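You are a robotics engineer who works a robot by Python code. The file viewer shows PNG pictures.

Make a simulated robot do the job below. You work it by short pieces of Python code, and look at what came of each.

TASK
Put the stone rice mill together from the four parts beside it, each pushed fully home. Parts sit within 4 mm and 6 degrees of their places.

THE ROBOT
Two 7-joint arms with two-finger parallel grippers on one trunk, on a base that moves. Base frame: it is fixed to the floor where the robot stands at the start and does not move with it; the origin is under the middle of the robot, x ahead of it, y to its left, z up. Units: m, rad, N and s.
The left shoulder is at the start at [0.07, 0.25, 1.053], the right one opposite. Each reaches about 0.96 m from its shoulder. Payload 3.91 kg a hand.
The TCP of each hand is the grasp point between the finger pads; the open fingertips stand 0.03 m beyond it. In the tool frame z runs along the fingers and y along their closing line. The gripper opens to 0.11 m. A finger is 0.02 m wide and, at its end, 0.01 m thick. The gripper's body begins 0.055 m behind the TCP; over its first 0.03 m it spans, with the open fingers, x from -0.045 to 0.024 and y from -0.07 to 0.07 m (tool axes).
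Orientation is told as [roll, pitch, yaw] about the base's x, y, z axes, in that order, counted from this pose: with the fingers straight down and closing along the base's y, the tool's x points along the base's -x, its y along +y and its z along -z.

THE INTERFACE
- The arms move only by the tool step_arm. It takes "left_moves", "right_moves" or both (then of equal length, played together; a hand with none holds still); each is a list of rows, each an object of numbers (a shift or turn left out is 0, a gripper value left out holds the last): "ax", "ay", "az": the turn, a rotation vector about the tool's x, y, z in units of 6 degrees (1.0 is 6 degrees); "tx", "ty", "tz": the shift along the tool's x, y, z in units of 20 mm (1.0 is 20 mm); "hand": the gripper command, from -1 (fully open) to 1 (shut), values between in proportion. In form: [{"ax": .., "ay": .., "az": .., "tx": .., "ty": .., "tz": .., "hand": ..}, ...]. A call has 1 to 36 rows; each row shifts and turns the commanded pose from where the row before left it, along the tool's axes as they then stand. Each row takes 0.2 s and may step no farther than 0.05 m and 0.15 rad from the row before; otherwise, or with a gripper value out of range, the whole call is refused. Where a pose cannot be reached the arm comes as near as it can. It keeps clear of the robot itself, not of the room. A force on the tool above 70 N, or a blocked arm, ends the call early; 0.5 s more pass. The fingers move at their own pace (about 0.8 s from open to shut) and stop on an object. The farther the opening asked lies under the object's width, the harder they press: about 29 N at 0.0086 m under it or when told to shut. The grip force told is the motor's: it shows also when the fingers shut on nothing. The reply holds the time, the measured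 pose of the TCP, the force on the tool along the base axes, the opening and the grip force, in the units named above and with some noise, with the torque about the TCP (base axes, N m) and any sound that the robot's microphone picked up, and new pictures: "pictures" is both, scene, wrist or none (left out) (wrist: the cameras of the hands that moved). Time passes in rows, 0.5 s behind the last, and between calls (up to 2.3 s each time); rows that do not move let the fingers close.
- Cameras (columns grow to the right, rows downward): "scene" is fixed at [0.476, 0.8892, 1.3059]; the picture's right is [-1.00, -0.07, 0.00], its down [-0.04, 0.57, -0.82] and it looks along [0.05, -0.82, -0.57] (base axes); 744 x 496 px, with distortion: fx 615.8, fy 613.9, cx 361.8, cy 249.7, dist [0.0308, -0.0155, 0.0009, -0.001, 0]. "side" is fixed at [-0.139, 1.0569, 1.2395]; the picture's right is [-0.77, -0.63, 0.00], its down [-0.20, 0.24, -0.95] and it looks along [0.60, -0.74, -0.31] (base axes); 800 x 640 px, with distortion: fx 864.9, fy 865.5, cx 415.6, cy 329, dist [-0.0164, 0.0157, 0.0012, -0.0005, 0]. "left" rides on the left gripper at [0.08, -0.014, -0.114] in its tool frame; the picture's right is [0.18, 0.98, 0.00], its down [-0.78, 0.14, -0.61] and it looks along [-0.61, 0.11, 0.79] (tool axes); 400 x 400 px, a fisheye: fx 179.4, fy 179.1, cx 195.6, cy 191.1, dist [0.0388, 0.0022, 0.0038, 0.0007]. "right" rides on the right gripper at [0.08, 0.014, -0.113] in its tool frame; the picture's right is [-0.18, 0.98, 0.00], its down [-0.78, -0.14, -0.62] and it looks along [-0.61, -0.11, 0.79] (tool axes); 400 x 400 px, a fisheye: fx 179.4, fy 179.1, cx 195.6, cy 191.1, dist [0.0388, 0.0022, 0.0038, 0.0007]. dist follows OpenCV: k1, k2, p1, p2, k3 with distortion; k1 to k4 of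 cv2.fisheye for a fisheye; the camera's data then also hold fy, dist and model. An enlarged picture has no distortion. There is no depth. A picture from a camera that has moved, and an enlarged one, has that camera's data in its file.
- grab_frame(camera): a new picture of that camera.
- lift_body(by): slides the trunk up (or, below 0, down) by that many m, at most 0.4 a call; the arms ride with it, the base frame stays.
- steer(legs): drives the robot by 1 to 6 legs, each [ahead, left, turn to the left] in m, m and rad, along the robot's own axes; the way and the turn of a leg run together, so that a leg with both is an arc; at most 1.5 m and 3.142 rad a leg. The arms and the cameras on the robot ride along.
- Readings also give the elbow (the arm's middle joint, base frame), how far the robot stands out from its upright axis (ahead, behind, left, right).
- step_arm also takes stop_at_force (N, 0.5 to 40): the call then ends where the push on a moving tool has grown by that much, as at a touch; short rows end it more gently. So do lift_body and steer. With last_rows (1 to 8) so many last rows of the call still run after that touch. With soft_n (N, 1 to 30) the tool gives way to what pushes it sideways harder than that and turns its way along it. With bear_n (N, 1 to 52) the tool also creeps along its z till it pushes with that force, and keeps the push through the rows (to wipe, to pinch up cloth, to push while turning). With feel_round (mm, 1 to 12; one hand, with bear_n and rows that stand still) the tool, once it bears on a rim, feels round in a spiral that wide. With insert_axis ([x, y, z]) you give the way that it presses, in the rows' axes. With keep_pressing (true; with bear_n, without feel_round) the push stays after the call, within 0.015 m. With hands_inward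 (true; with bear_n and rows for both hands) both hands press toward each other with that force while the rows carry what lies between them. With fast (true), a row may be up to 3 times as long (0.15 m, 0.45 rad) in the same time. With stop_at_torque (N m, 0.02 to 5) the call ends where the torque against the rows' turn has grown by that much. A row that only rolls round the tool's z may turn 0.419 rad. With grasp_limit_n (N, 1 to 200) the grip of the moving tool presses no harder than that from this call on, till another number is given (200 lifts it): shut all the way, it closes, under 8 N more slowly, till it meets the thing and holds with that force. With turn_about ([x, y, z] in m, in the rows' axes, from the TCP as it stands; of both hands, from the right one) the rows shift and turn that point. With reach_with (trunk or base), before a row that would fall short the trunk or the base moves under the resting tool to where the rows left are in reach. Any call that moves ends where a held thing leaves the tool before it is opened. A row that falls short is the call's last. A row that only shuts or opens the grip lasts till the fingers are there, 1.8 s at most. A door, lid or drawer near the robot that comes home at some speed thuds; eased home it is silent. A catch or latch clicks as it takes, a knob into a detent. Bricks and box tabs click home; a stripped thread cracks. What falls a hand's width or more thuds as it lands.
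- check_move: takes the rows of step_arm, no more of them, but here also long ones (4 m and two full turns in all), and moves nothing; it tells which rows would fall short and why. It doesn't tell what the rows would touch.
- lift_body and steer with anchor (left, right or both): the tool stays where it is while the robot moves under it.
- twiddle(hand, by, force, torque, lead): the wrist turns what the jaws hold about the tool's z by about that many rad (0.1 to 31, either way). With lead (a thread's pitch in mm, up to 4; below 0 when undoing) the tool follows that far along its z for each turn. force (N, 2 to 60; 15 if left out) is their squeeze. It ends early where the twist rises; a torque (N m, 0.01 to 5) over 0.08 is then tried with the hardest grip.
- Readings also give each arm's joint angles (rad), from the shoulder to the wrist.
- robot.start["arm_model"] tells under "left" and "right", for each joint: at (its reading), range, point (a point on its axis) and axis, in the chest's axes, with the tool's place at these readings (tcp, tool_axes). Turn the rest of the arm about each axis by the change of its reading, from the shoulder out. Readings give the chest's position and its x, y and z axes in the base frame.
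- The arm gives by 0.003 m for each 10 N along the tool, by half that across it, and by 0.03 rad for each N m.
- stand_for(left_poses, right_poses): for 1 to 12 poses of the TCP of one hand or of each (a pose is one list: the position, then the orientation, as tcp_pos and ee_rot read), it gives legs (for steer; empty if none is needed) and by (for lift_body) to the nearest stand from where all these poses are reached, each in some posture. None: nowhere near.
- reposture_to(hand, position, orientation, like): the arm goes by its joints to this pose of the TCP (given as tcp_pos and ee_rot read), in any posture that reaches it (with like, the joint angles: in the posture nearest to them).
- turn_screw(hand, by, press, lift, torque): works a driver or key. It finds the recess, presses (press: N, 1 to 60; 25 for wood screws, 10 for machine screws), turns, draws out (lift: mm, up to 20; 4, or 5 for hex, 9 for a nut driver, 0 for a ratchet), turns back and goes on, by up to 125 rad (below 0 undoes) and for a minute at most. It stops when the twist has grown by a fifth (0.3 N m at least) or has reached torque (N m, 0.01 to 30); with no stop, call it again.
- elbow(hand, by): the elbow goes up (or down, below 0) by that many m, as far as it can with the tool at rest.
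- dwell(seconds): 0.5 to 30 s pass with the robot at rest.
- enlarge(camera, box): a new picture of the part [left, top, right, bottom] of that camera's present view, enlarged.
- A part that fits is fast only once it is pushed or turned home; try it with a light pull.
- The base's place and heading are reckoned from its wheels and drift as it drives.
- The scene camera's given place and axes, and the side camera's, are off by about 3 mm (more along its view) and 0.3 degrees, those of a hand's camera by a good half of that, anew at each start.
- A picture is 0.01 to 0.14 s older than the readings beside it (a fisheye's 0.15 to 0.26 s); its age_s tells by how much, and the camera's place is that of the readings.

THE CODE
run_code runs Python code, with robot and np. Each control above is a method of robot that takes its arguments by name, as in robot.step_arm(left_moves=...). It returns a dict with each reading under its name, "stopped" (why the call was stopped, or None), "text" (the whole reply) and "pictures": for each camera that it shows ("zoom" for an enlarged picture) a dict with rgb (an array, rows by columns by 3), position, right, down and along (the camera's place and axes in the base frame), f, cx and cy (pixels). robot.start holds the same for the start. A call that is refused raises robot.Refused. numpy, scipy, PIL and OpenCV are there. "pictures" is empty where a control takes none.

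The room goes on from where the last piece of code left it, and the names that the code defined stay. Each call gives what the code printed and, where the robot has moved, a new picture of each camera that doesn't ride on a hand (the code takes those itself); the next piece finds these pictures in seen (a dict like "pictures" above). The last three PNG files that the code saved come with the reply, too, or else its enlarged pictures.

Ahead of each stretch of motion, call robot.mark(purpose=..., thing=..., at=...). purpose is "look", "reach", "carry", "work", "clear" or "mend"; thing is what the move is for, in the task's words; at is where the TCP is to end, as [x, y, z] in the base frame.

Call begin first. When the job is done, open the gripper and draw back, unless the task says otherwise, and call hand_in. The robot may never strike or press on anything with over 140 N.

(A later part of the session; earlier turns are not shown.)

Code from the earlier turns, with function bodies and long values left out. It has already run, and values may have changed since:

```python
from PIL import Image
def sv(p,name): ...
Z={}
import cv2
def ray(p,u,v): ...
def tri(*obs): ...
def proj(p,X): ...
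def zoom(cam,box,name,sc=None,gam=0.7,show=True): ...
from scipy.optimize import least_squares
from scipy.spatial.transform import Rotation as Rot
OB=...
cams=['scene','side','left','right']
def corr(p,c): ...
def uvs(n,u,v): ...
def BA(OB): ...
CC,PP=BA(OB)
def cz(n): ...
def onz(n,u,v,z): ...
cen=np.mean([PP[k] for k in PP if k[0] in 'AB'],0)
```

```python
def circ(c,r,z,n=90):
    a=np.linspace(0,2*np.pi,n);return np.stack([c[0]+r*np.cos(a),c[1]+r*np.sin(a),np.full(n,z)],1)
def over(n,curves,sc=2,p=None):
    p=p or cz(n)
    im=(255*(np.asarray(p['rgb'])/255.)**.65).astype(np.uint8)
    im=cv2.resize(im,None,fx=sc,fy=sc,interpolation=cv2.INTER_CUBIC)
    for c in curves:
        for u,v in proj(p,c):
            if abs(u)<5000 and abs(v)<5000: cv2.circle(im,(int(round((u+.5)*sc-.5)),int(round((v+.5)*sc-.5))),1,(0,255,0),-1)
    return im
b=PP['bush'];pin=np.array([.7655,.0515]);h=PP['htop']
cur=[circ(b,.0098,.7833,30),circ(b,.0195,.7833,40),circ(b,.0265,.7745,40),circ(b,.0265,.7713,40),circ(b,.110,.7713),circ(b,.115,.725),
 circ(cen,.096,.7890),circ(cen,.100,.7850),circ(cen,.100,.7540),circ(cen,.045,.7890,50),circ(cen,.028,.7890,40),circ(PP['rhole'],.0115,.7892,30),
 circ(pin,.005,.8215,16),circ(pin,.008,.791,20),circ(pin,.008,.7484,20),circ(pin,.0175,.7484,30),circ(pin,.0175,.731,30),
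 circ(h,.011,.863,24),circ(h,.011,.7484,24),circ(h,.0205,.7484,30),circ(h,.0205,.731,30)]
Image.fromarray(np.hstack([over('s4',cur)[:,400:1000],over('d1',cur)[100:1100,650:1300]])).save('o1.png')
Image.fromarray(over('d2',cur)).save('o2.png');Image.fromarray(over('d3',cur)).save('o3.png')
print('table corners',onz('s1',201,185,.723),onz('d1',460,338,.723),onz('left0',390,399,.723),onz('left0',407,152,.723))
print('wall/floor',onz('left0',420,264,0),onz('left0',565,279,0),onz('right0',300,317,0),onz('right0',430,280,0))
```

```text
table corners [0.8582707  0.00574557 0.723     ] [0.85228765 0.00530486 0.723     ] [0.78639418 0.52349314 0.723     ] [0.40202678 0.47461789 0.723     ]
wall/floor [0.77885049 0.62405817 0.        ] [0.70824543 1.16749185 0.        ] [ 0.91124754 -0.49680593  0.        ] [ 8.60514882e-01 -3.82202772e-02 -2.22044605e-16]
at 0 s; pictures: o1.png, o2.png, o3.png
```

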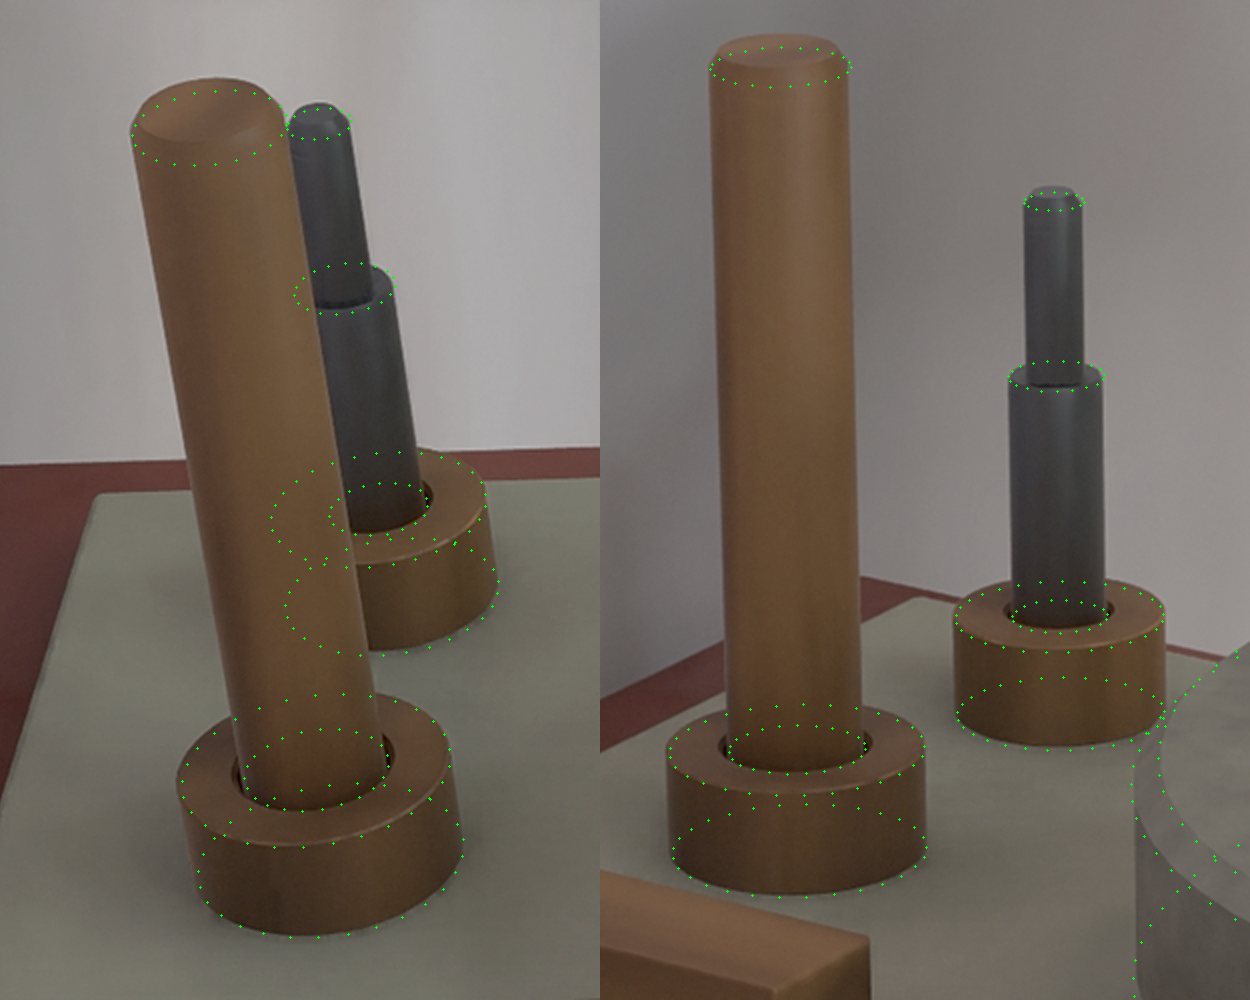

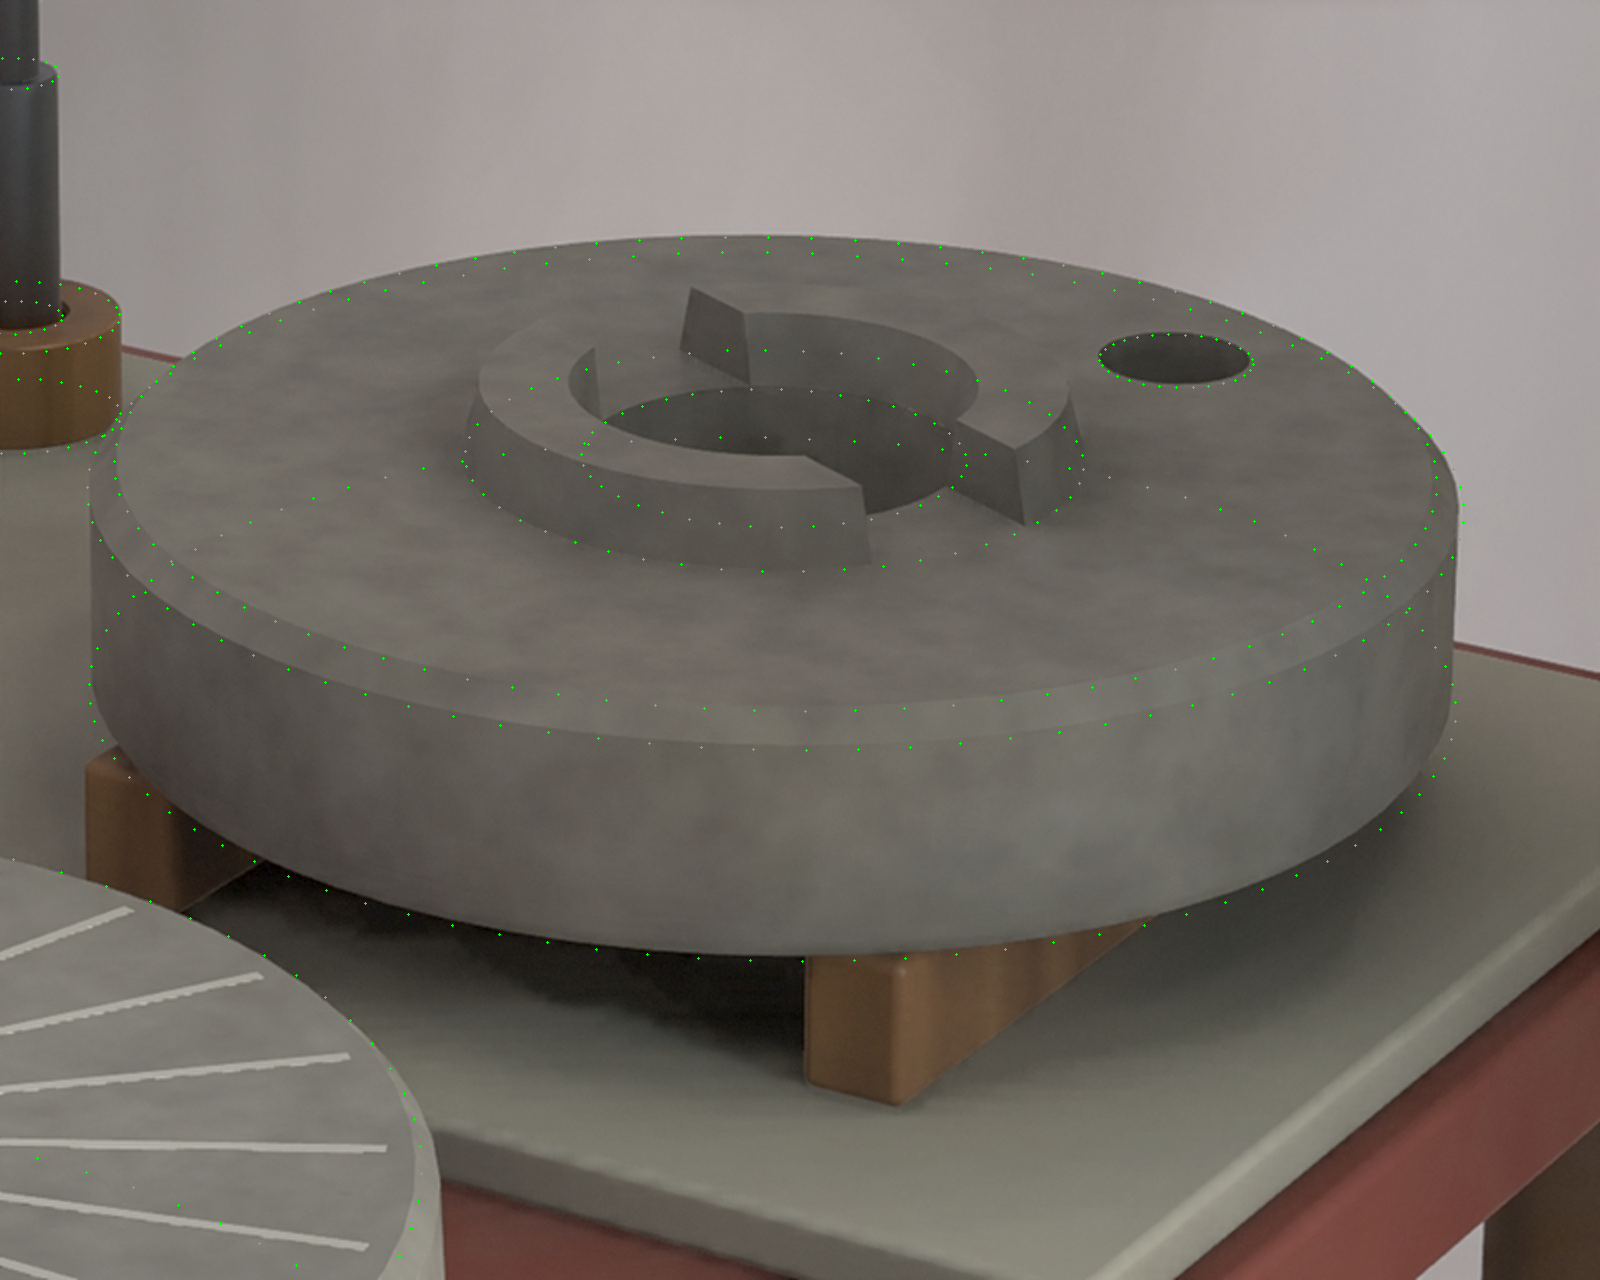

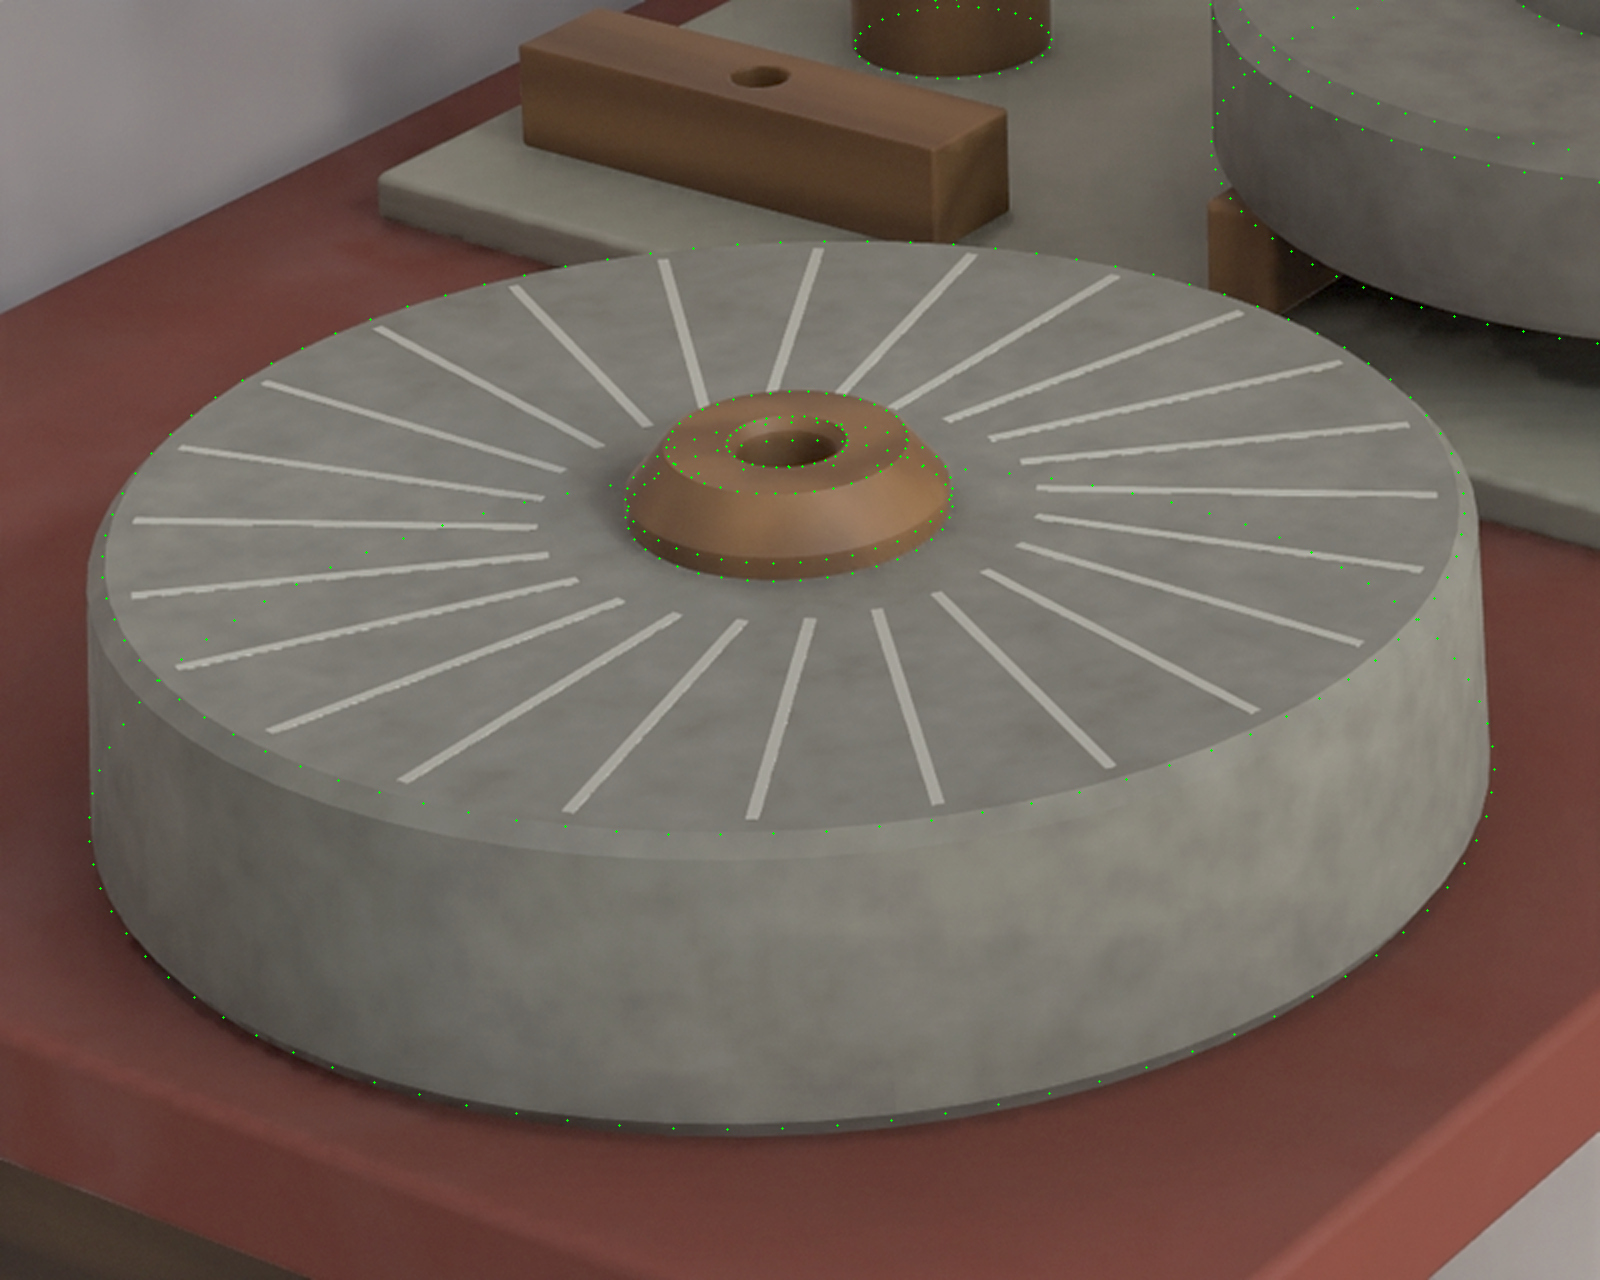

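```python
R0=np.diag([-1.,1,-1])
def Rof(e): return Rot.from_euler('xyz',e).as_matrix()@R0
def Ryaw(d): return Rof([0,0,np.radians(d)])
S=robot.start
def pose(h='left'): return np.array(S[h+'_tcp_pos'],float),Rof(S[h+'_ee_rot'])
def hv(w): return float(np.clip(1-2*w/.11,-1,1))
def torows(p,R,seq):
    rows=[]
    for q,Q,g in seq:
        t=R.T@(q-p)/.02;a=Rot.from_matrix(R.T@Q).as_rotvec()/np.radians(6)
        r=dict(tx=float(t[0]),ty=float(t[1]),tz=float(t[2]),ax=float(a[0]),ay=float(a[1]),az=float(a[2]))
        if g is not None: r['hand']=float(g)
        rows.append(r);p,R=q,Q
    return rows
def rounded(pts,rad):
    pts=[np.array(p,float) for p in pts];out=[pts[0]]
    for a,b_,c in zip(pts,pts[1:],pts[2:]):
        l1=np.linalg.norm(b_-a);l2=np.linalg.norm(c-b_)
        r1=min(rad,l1*.5);r2=min(rad,l2*.5)
        s=b_+(a-b_)/l1*r1;e=b_+(c-b_)/l2*r2
        out+=[(1-t)**2*s+2*t*(1-t)*b_+t*t*e for t in np.linspace(0,1,15)]
    out.append(pts[-1]);return np.array(out)
def plan(wps,R1=None,v=.12,rad=.05,w=None,rot=(0,1),h='left',start=None,n=None,wr=(0,1)):
    p,R=start or pose(h)
    if R1 is None:R1=R
    P=rounded([p]+list(wps),rad);s=np.r_[0,np.cumsum(np.linalg.norm(np.diff(P,axis=0),axis=1))]
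    rv=Rot.from_matrix(R.T@R1).as_rotvec()
    n=n or int(max(2,np.ceil(s[-1]/v/.2)+2))
    k=np.arange(n)+.5;sp=np.minimum(1,np.minimum(k,n-k)/2.5);u=np.cumsum(sp)/sp.sum()
    w0=S[h+'_width'];seq=[]
    for x in u:
        q=np.array([np.interp(x*s[-1],s,P[:,i]) for i in range(3)])
        f=np.clip((x-rot[0])/(rot[1]-rot[0]),0,1);g=np.clip((x-wr[0])/(wr[1]-wr[0]),0,1)
        seq.append((q,R@Rot.from_rotvec(rv*f).as_matrix(),None if (w is None or g==0) else hv(w0+(w-w0)*g)))
    return torows(p,R,seq)
def show(r,h='left'):
    print('t',r['time'],'stopped',r['stopped'],'| pos',r[h+'_tcp_pos'],'rot',np.degrees(r[h+'_ee_rot']).round(2),'F',r[h+'_contact_force'],'T',r[h+'_ft_torque'],'w',r[h+'_width'],'g',r[h+'_grasp_force'])
    known=('time','left_','right_','trunk','robot x','stands','chest')
    for l in r['text'].split('\n'):
        if l and not l.startswith(known): print('   >',l)
def go(rows,**k):
    global S
    S=robot.step_arm(left_moves=rows,**k);show(S);return S
rows=plan([[.7655,.0515,.97],[.7655,.0515,.825]],Ryaw(-15),v=.17,rad=.08,w=.04,rot=(0,.75))
print(len(rows),robot.check_move(left_moves=rows)['text'])
ya=lambda d:[0,0,float(np.radians(d))]
print(robot.stand_for(left_poses=[[.7655,.0515,.825]+ya(-15),[.7655,.0515,.95]+ya(-15),[.564,.366,.84]+ya(-15),[.566,.1086,.82]+ya(-18),[.734,.203,.765]+ya(6),[.7565,.125,.85]+ya(0)])['text'])
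```

```text
21 left hand would fall short: row 11, 12, 13, 14, 15, 16, 17, 18, 20 (row 11: joint 1, 2 at its end (1 is at the shoulder); short by 0.006 m and 0.0 rad; another posture of the arm reaches the last pose; with reach_with the robot looks for a place from which the rows are in reach)
legs: [[0.15, 0.0, 0.0]]
by: 0.0
at 0 s; pictures: scene, side
```

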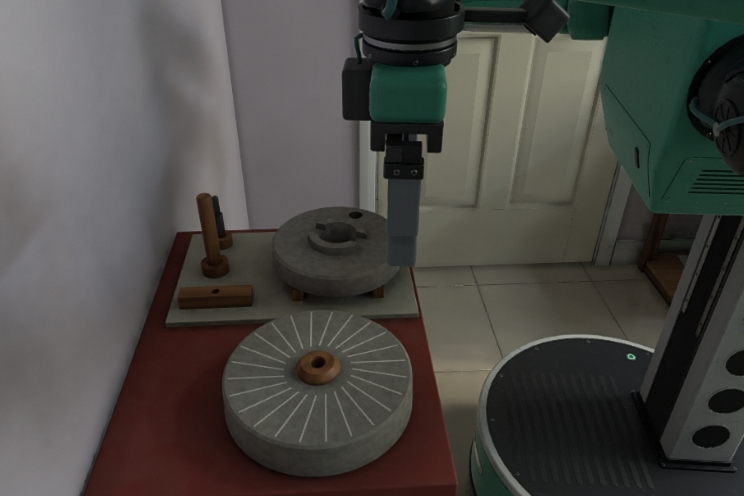

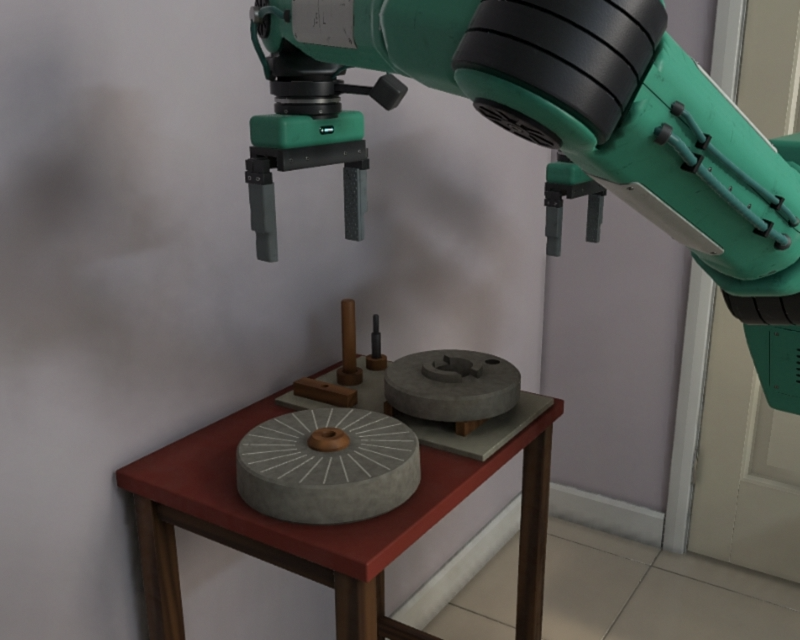

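```python
AM=robot.start['arm_model']
def fk(q,h='left',st=None,full=False):
    m=AM[h];st=st or S
    R=np.eye(3);t=np.zeros(3);pts=[]
    for i in range(7):
        a=np.array(m['axis'][i]);a=a/np.linalg.norm(a);p=np.array(m['point'][i])
        pts.append(R@p+t)
        Ri=Rot.from_rotvec(a*(q[i]-m['at'][i])).as_matrix()
        t=t+R@(p-Ri@p);R=R@Ri
    Cx=np.array(st['chest axes']).T;c=np.array(st['chest position'])
    P=c+Cx@(R@np.array(m['tcp'])+t);Q=Cx@R@np.array(m['tool_axes']).T
    return (P,Q,[c+Cx@p for p in pts]) if full else (P,Q)
def ik(p,R,q0,h='left',ez=None,st=None):
    lo,hi=np.array(AM[h]['range']).T
    def f(q):
        P,Q,pts=fk(q,h,st,True)
        r=np.r_[(P-p)*100,Rot.from_matrix(Q.T@R).as_rotvec()*30,(q-q0)*.02]
        return r if ez is None else np.r_[r,(pts[3][2]-ez)*3]
    s=least_squares(f,np.clip(q0,lo+1e-3,hi-1e-3),bounds=(lo,hi))
    return s.x,np.linalg.norm(s.fun[:6])/100
q0=np.array(S['left_joint angles']);print(fk(q0))
rng=np.random.default_rng(0);lo,hi=np.array(AM['left']['range']).T
for tgt in ([.7655,.0515,.92],[.7655,.0515,.825],[.566,.1086,.82],[.564,.366,.84],[.56,.36,1.0]):
    print(tgt)
    for ez in (.95,1.05,1.15):
        q,e=ik(np.array(tgt),Ryaw(-15),np.array([1.4,.5,1.2,1.5,1.7,-1.7,0]),ez=ez)
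        print('  ',q.round(2),round(e,4),fk(q,full=True)[2][3].round(3))
for wps in ([[.50,.42,.93],[.7655,.0515,.93]],[[.52,.42,.95],[.62,.25,.92],[.7655,.0515,.92]],[[.7655,.0515,.92]]):
    print(robot.check_move(left_moves=plan(wps,Ryaw(-15),v=.15,rad=.08))['text'])
```

```text
(array([0.47011582, 0.46733967, 1.07871669]), array([[-1.00002108e+00,  1.14574069e-04,  2.12854527e-03],
       [ 1.03553674e-04,  1.00000199e+00,  6.79622082e-04],
       [-2.12697289e-03,  6.85751912e-04, -1.00002208e+00]]))
[0.7655, 0.0515, 0.92]
   [ 1.32 -0.09 -0.55  0.79  0.56 -2.01  0.23] 0.0 [0.459 0.205 0.969]
   [ 1.55  0.09 -1.3   0.79  1.36 -1.75  0.42] 0.0 [0.47  0.267 1.049]
   [ 1.84  0.06 -2.06  0.79  2.09 -1.44  0.37] 0.0 [0.459 0.256 1.149]
[0.7655, 0.0515, 0.825]
   [ 1.28  0.03 -0.93  0.8   0.91 -1.78  0.34] 0.0 [0.457 0.246 0.949]
   [ 1.57  0.1  -1.7   0.8   1.66 -1.47  0.43] 0.0 [0.47  0.272 1.049]
   [ 1.85 -0.08 -2.57  0.8   2.56 -1.16  0.24] 0.0 [0.457 0.209 1.147]
[0.566, 0.1086, 0.82]
   [ 1.26  0.54 -1.28  1.78  1.33 -1.75  0.92] 0.0 [0.408 0.438 0.95 ]
   [ 1.57  0.56 -1.68  1.78  1.55 -1.47  0.95] 0.0 [0.419 0.446 1.049]
   [ 1.87  0.48 -2.07  1.78  1.77 -1.17  0.93] 0.0 [0.42  0.419 1.149]
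[0.564, 0.366, 0.84]
   [ 1.05  1.01 -0.94  1.81  1.34 -1.8   0.43] 0.0 [0.273 0.58  0.95 ]
   [ 1.56  1.09 -1.61  1.81  1.55 -1.52  0.46] 0.0 [0.274 0.595 1.049]
   [ 2.05  0.99 -2.27  1.81  1.76 -1.23  0.43] 0.0 [0.283 0.576 1.149]
[0.56, 0.36, 1.0]
   [ 1.44  0.99 -1.03  1.77  1.58 -2.01  0.5 ] 0.0001 [0.303 0.576 1.033]
   [ 1.52  1.01 -1.14  1.76  1.62 -1.96  0.49] 0.0 [0.297 0.58  1.049]
   [ 2.05  1.04 -1.84  1.76  1.83 -1.67  0.45] 0.0 [0.268 0.585 1.149]
left hand would fall short: row 15, 16, 17, 18, 19, 20, 21, 22 (row 15: joint 1, 2 at its end (1 is at the shoulder); short by 0.012 m and 0.0 rad; another posture of the arm reaches the last pose; with reach_with the robot looks for a place from which the rows are in reach)
left hand would fall short: row 15, 16, 17, 18, 19, 20, 21, 22 (row 15: joint 1, 2 at its end (1 is at the shoulder); short by 0.018 m and 0.0 rad; another posture of the arm reaches the last pose; with reach_with the robot looks for a place from which the rows are in reach)
left hand would fall short: row 13, 14, 15, 16, 17, 18, 19, 20 (row 13: joint 1, 2 at its end (1 is at the shoulder); short by 0.016 m and 0.0 rad; another posture of the arm reaches the last pose; with reach_with the robot looks for a place from which the rows are in reach)
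at 0 s; pictures: scene, side
```

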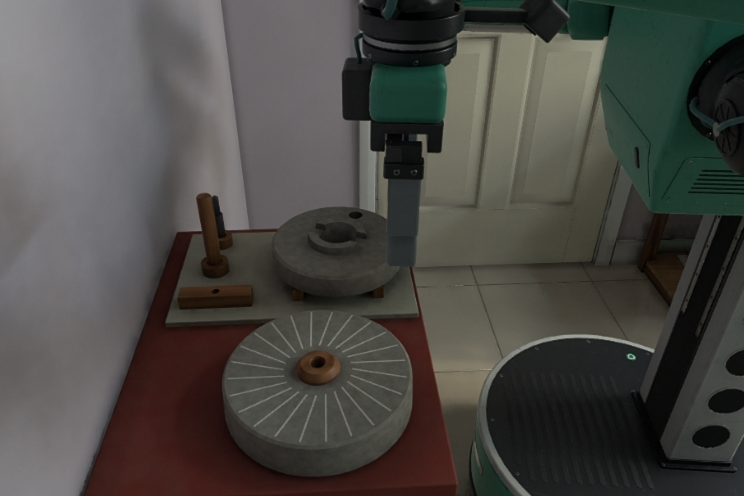

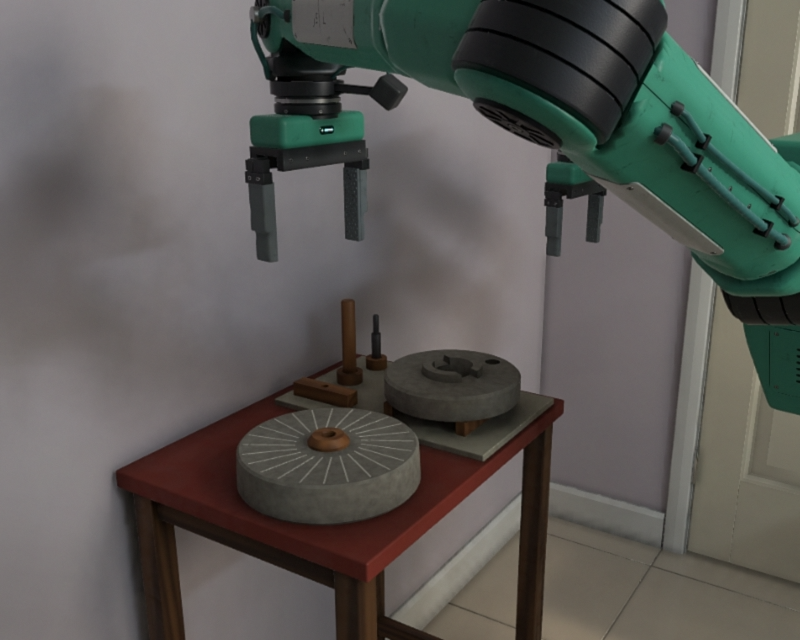

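```python
def wallx(y): return .858-.118*(y-.0)
for tgt in ([.7655,.0515,.93],[.72,.10,.96],[.66,.17,.98],[.60,.25,1.0],[.54,.33,1.02]):
  for ez in (1.08,1.15):
    q1,e=ik(np.array(tgt),Ryaw(-15),np.array([1.6,.5,-1.5,1.5,1.6,-1.6,.4]),ez=ez)
    T=[fk(q0+(q1-q0)*s) for s in np.linspace(0,1,21)]
    Pp=np.array([t[0] for t in T]);d=Pp[-1]-Pp[0];d/=np.linalg.norm(d)
    dev=np.linalg.norm((Pp-Pp[0])-np.outer((Pp-Pp[0])@d,d),axis=1)
    print(tgt,ez,q1.round(2),'dev',dev.max().round(3),'wall',min(wallx(p[1])-p[0] for p in Pp).round(3),'zmin',Pp[:,2].min().round(3),'tilt',max(np.degrees(np.arccos(-np.clip(t[1][2,2],-1,1))) for t in T).round(1),'mid',Pp[10].round(3))
```

```text
[0.7655, 0.0515, 0.93] 1.08 [ 1.64  0.1  -1.49  0.79  1.55 -1.68  0.43] dev 0.276 wall 0.086 zmin 0.784 tilt 38.7 mid [0.586 0.499 0.805]
[0.7655, 0.0515, 0.93] 1.15 [ 1.84  0.06 -2.03  0.79  2.07 -1.46  0.38] dev 0.264 wall 0.086 zmin 0.771 tilt 49.5 mid [0.589 0.427 0.785]
[0.72, 0.1, 0.96] 1.08 [ 1.63  0.3  -1.41  1.12  1.54 -1.76  0.55] dev 0.227 wall 0.126 zmin 0.842 tilt 33.2 mid [0.555 0.502 0.858]
[0.72, 0.1, 0.96] 1.15 [ 1.84  0.3  -1.79  1.12  1.86 -1.56  0.53] dev 0.218 wall 0.126 zmin 0.84 tilt 40.2 mid [0.566 0.458 0.85 ]
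[0.66, 0.17, 0.98] 1.08 [ 1.64  0.54 -1.37  1.43  1.6  -1.82  0.64] dev 0.18 wall 0.178 zmin 0.889 tilt 27.7 mid [0.517 0.501 0.903]
[0.66, 0.17, 0.98] 1.15 [ 1.86  0.55 -1.71  1.43  1.81 -1.61  0.61] dev 0.174 wall 0.178 zmin 0.889 tilt 33.2 mid [0.528 0.47  0.897]
[0.6, 0.25, 1.0] 1.08 [ 1.65  0.78 -1.32  1.67  1.66 -1.87  0.65] dev 0.142 wall 0.228 zmin 0.929 tilt 22.4 mid [0.48  0.506 0.941]
[0.6, 0.25, 1.0] 1.15 [ 1.91  0.79 -1.7   1.67  1.82 -1.67  0.61] dev 0.141 wall 0.228 zmin 0.926 tilt 27.3 mid [0.491 0.483 0.934]
[0.54, 0.33, 1.02] 1.08 [ 1.67  1.01 -1.27  1.83  1.72 -1.92  0.59] dev 0.115 wall 0.279 zmin 0.965 tilt 17.5 mid [0.445 0.516 0.977]
[0.54, 0.33, 1.02] 1.15 [ 2.03  1.02 -1.75  1.83  1.86 -1.72  0.55] dev 0.119 wall 0.279 zmin 0.957 tilt 22.4 mid [0.455 0.499 0.965]
at 0 s; pictures: none, as the robot has not moved
```

```python
tgt=[.57,.31,.97]
q1,e=ik(np.array(tgt),Ryaw(-6),np.array([1.6,.5,-1.5,1.5,1.6,-1.6,.4]),ez=1.11)
Pp=np.array([fk(q0+(q1-q0)*s)[0] for s in np.linspace(0,1,11)]);print(q1.round(2),Pp.round(3))
robot.mark(purpose='reach',thing='iron pivot pin of the rice mill',at=[.7655,.0515,.823])
S=robot.reposture_to(hand='left',position=tgt,orientation=ya(-6),like=[float(x) for x in q1]);show(S);print(S['text'])
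rows=plan([[.7655,.0515,.96],[.7655,.0515,.825]],Ryaw(-15),v=.15,rad=.06,w=.04,rot=(0,.75))
print(robot.check_move(left_moves=rows)['text'])
```

```text
[ 1.81  0.96 -1.61  1.78  1.74 -1.7   0.73] [[0.47  0.467 1.079]
 [0.449 0.514 1.061]
 [0.435 0.54  1.032]
 [0.434 0.547 0.998]
 [0.444 0.534 0.966]
 [0.465 0.506 0.941]
 [0.49  0.467 0.927]
 [0.515 0.422 0.924]
 [0.538 0.377 0.932]
 [0.556 0.338 0.948]
 [0.57  0.31  0.97 ]]
t 5.6 stopped None | pos [0.5704, 0.3099, 0.9699] rot [-0.06  0.06 -5.9 ] F [0.0, -0.5, -0.3] T [-0.02, 0.02, -0.01] w 0.1102 g 0.0
time: 5.6
left_tcp_pos: [0.5704, 0.3099, 0.9699]
left_ee_rot: [-0.001, 0.001, -0.103]
left_contact_force: [0.0, -0.5, -0.3]
left_ft_torque: [-0.02, 0.02, -0.01]
left_width: 0.1102
left_grasp_force: 0.0
left_joint angles: [1.765, 0.97, -1.541, 1.799, 1.719, -1.73, 0.74]
left_elbow: [0.3095, 0.5693, 1.1018]
right_tcp_pos: [0.4915, -0.0957, 0.9767]
right_ee_rot: [-0.002, 0.002, 0.0]
right_contact_force: [-0.1, -0.3, -0.9]
right_ft_torque: [0.02, -0.02, -0.01]
right_width: 0.1099
right_grasp_force: 0.0
right_joint angles: [1.428, 0.499, -1.079, 1.97, -1.525, 2.009, -1.693]
right_elbow: [0.4286, -0.4235, 1.01]
trunk travel left (down, up): [-0.488, 0.452]
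robot x, y, heading: [-0.0026, 0.0008, -0.003]
stands out: [0.625, 0.29, 0.644, 0.505]
chest position: [0.0034, -0.0, 1.0524]
chest axes: [[1.0, 0.0, -0.004], [0.0, 1.0, -0.0008], [0.004, 0.0008, 1.0]]
every row is in reach
at 6 s; pictures: scene, side
```

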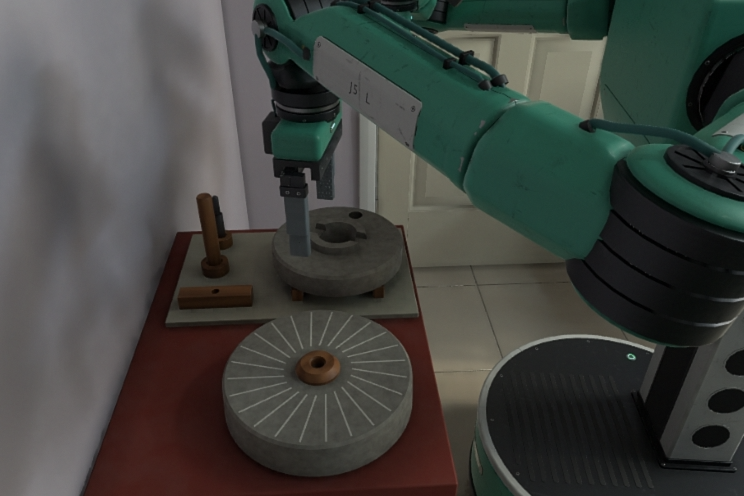

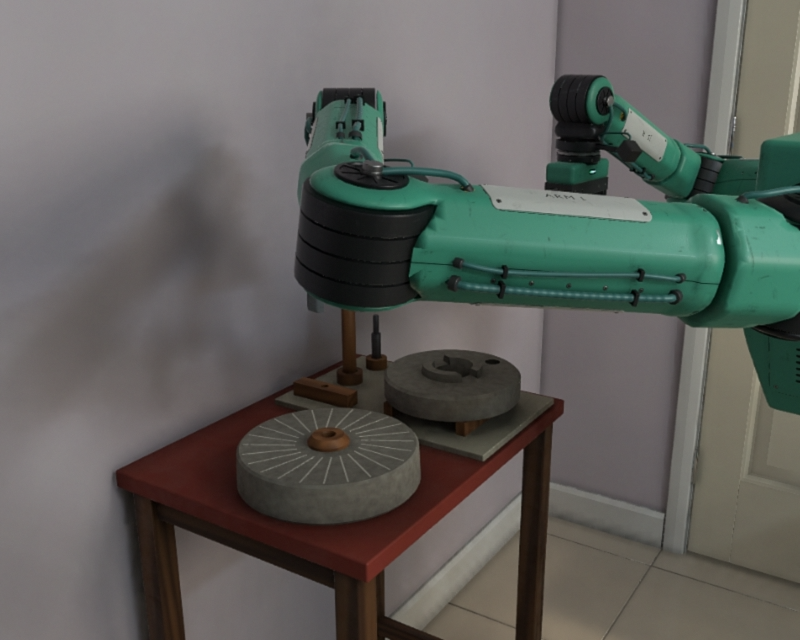

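```python
def zoomat(cam,X,half,name,**k):
    p=robot.grab_frame(camera=cam)['pictures'][cam]
    u,v=proj(p,np.array(X,float))[0];H,W=p['rgb'].shape[:2]
    hx=half*W/H
    box=[int(max(0,u-hx)),int(max(0,v-half)),int(min(W,u+hx)),int(min(H,v+half))]
    return zoom(cam,box,name,**k)
zoomat('left',b,30,'l5',show=False)
zoomat('left',cen,32,'l6',show=False)
cur2=cur+[np.array([PP[k] for k in PP])]
Image.fromarray(np.hstack([over('l5',cur2),over('l6',cur2)])).save('o1.png')
go(plan([[.7655,.0515,.955],[.7655,.0515,.885]],Ryaw(-15),v=.15,rad=.05,w=.04,rot=(0,.8),wr=(0,.8)))
zoomat('left',[.7655,.0515,.80],45,'l7',show=False)
Image.fromarray(over('l7',cur2)).save('o2.png')
```

```text
l5 961.1 1.1 623.9 [0.4876 0.3041 1.0829] [ 0.613   0.0475 -0.7887]
l6 593.3 700.0 515.1 [0.4876 0.3041 1.0829] [ 0.613   0.0475 -0.7887]
t 9.5 stopped None | pos [0.7653, 0.0524, 0.884] rot [  0.    -0.06 -15.01] F [-0.2, -0.1, 0.0] T [0.01, 0.02, -0.02] w 0.0416 g 0.1
   > left joints allow a turn about the tool's z of: [3.316, -2.443]
l7 712.2 202.7 416.1 [0.6848 0.0585 0.9969] [ 0.6132 -0.051  -0.7883]
at 10 s; pictures: scene, side, o1.png, o2.png
```

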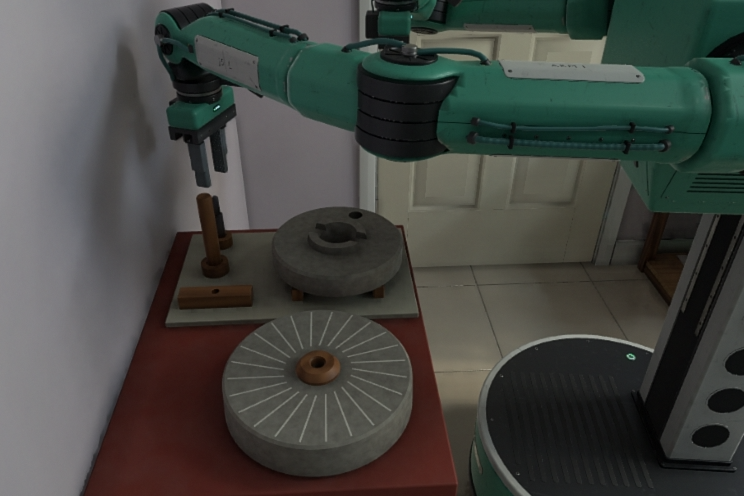

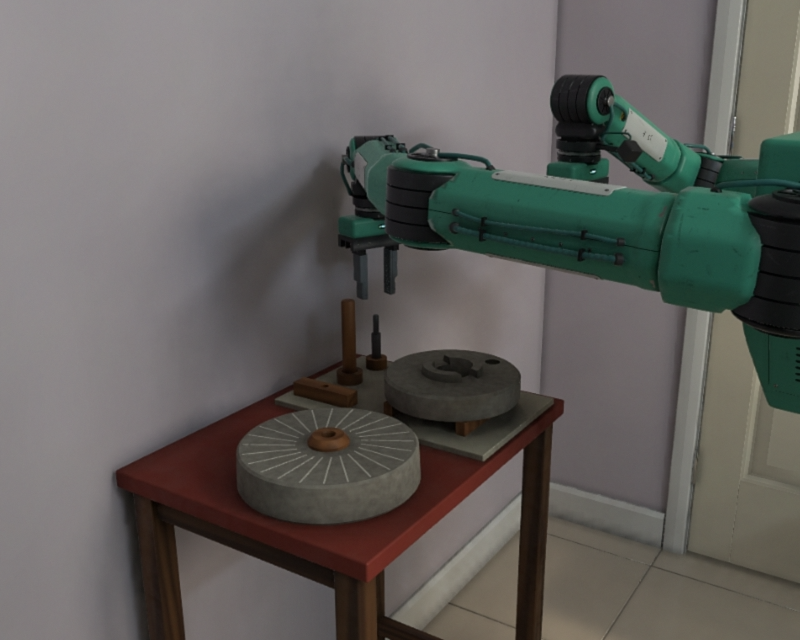

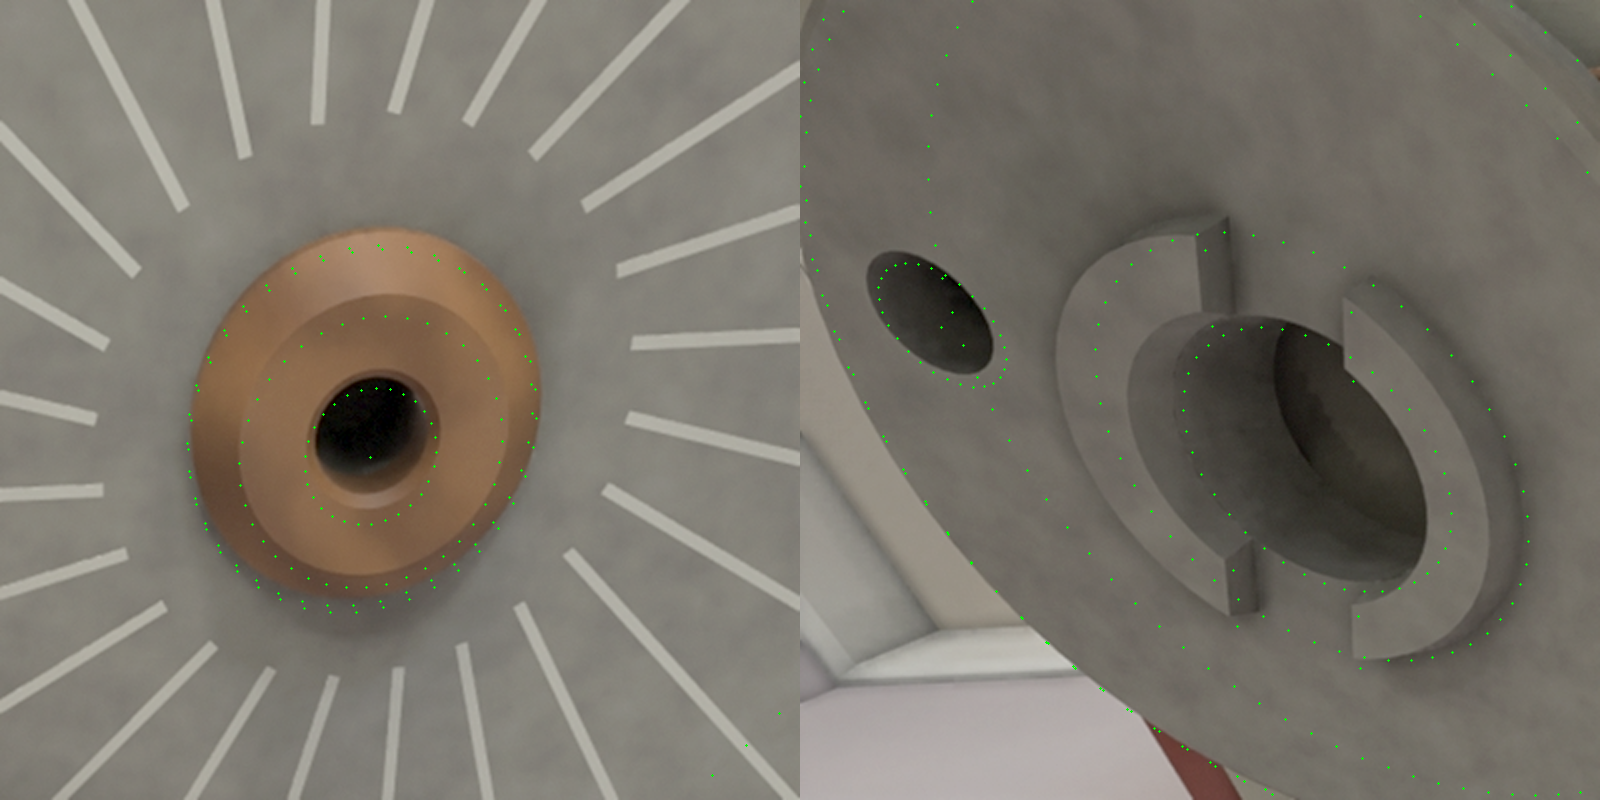

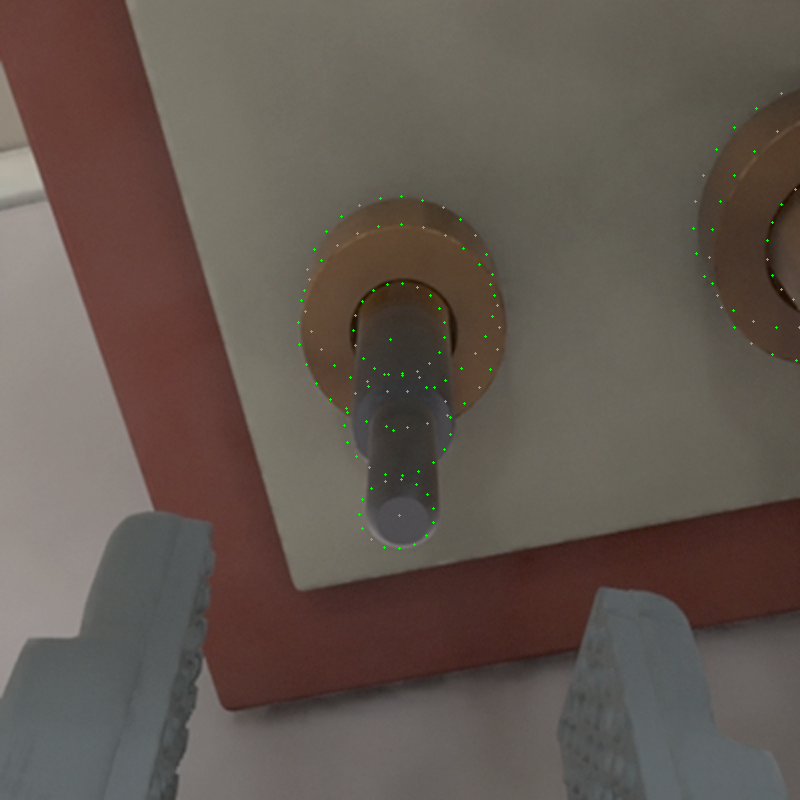

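```python
def fingers(st=None,h='left'):
    st=st or S
    p=np.array(st[h+'_tcp_pos']);R=Rof(st[h+'_ee_rot']);w=st[h+'_width']/2;o=[]
    for s in(-1,1):
        for x in(-.01,.01):
            for y in (0,.01):
                for z in (.03,.025,.02,.01,0): o.append(p+R@np.array([x,s*(w+y),z]))
    return np.array(o)
zoomat('scene',[.7655,.0515,.85],40,'s5',show=False)
zoomat('side',[.7655,.0515,.85],52,'d5',show=False)
zoomat('left',[.7655,.0515,.82],45,'l7',show=False)
zoomat('left',[.745,.165,.79],55,'l8',show=False)
S5=S
c3=cur2+[fingers()]
Image.fromarray(np.hstack([over('s5',c3)[:,350:1150],over('d5',c3)[140:1140,400:1200]])).save('o1.png')
Image.fromarray(np.hstack([over('l7',c3),over('l8',c3)])).save('o2.png')
```

```text
s5 3841.8 1309.0 685.7 [0.476  0.8892 1.3059] [ 0.0536 -0.8224 -0.5663]
d5 5318.3 643.5 498.3 [-0.139   1.0569  1.2395] [ 0.6021 -0.7366 -0.308 ]
l7 726.1 202.8 387.6 [0.6848 0.0585 0.9969] [ 0.6132 -0.051  -0.7883]
l8 387.6 -75.5 425.4 [0.6848 0.0585 0.9969] [ 0.6132 -0.051  -0.7883]
at 10 s; pictures: o1.png, o2.png
```

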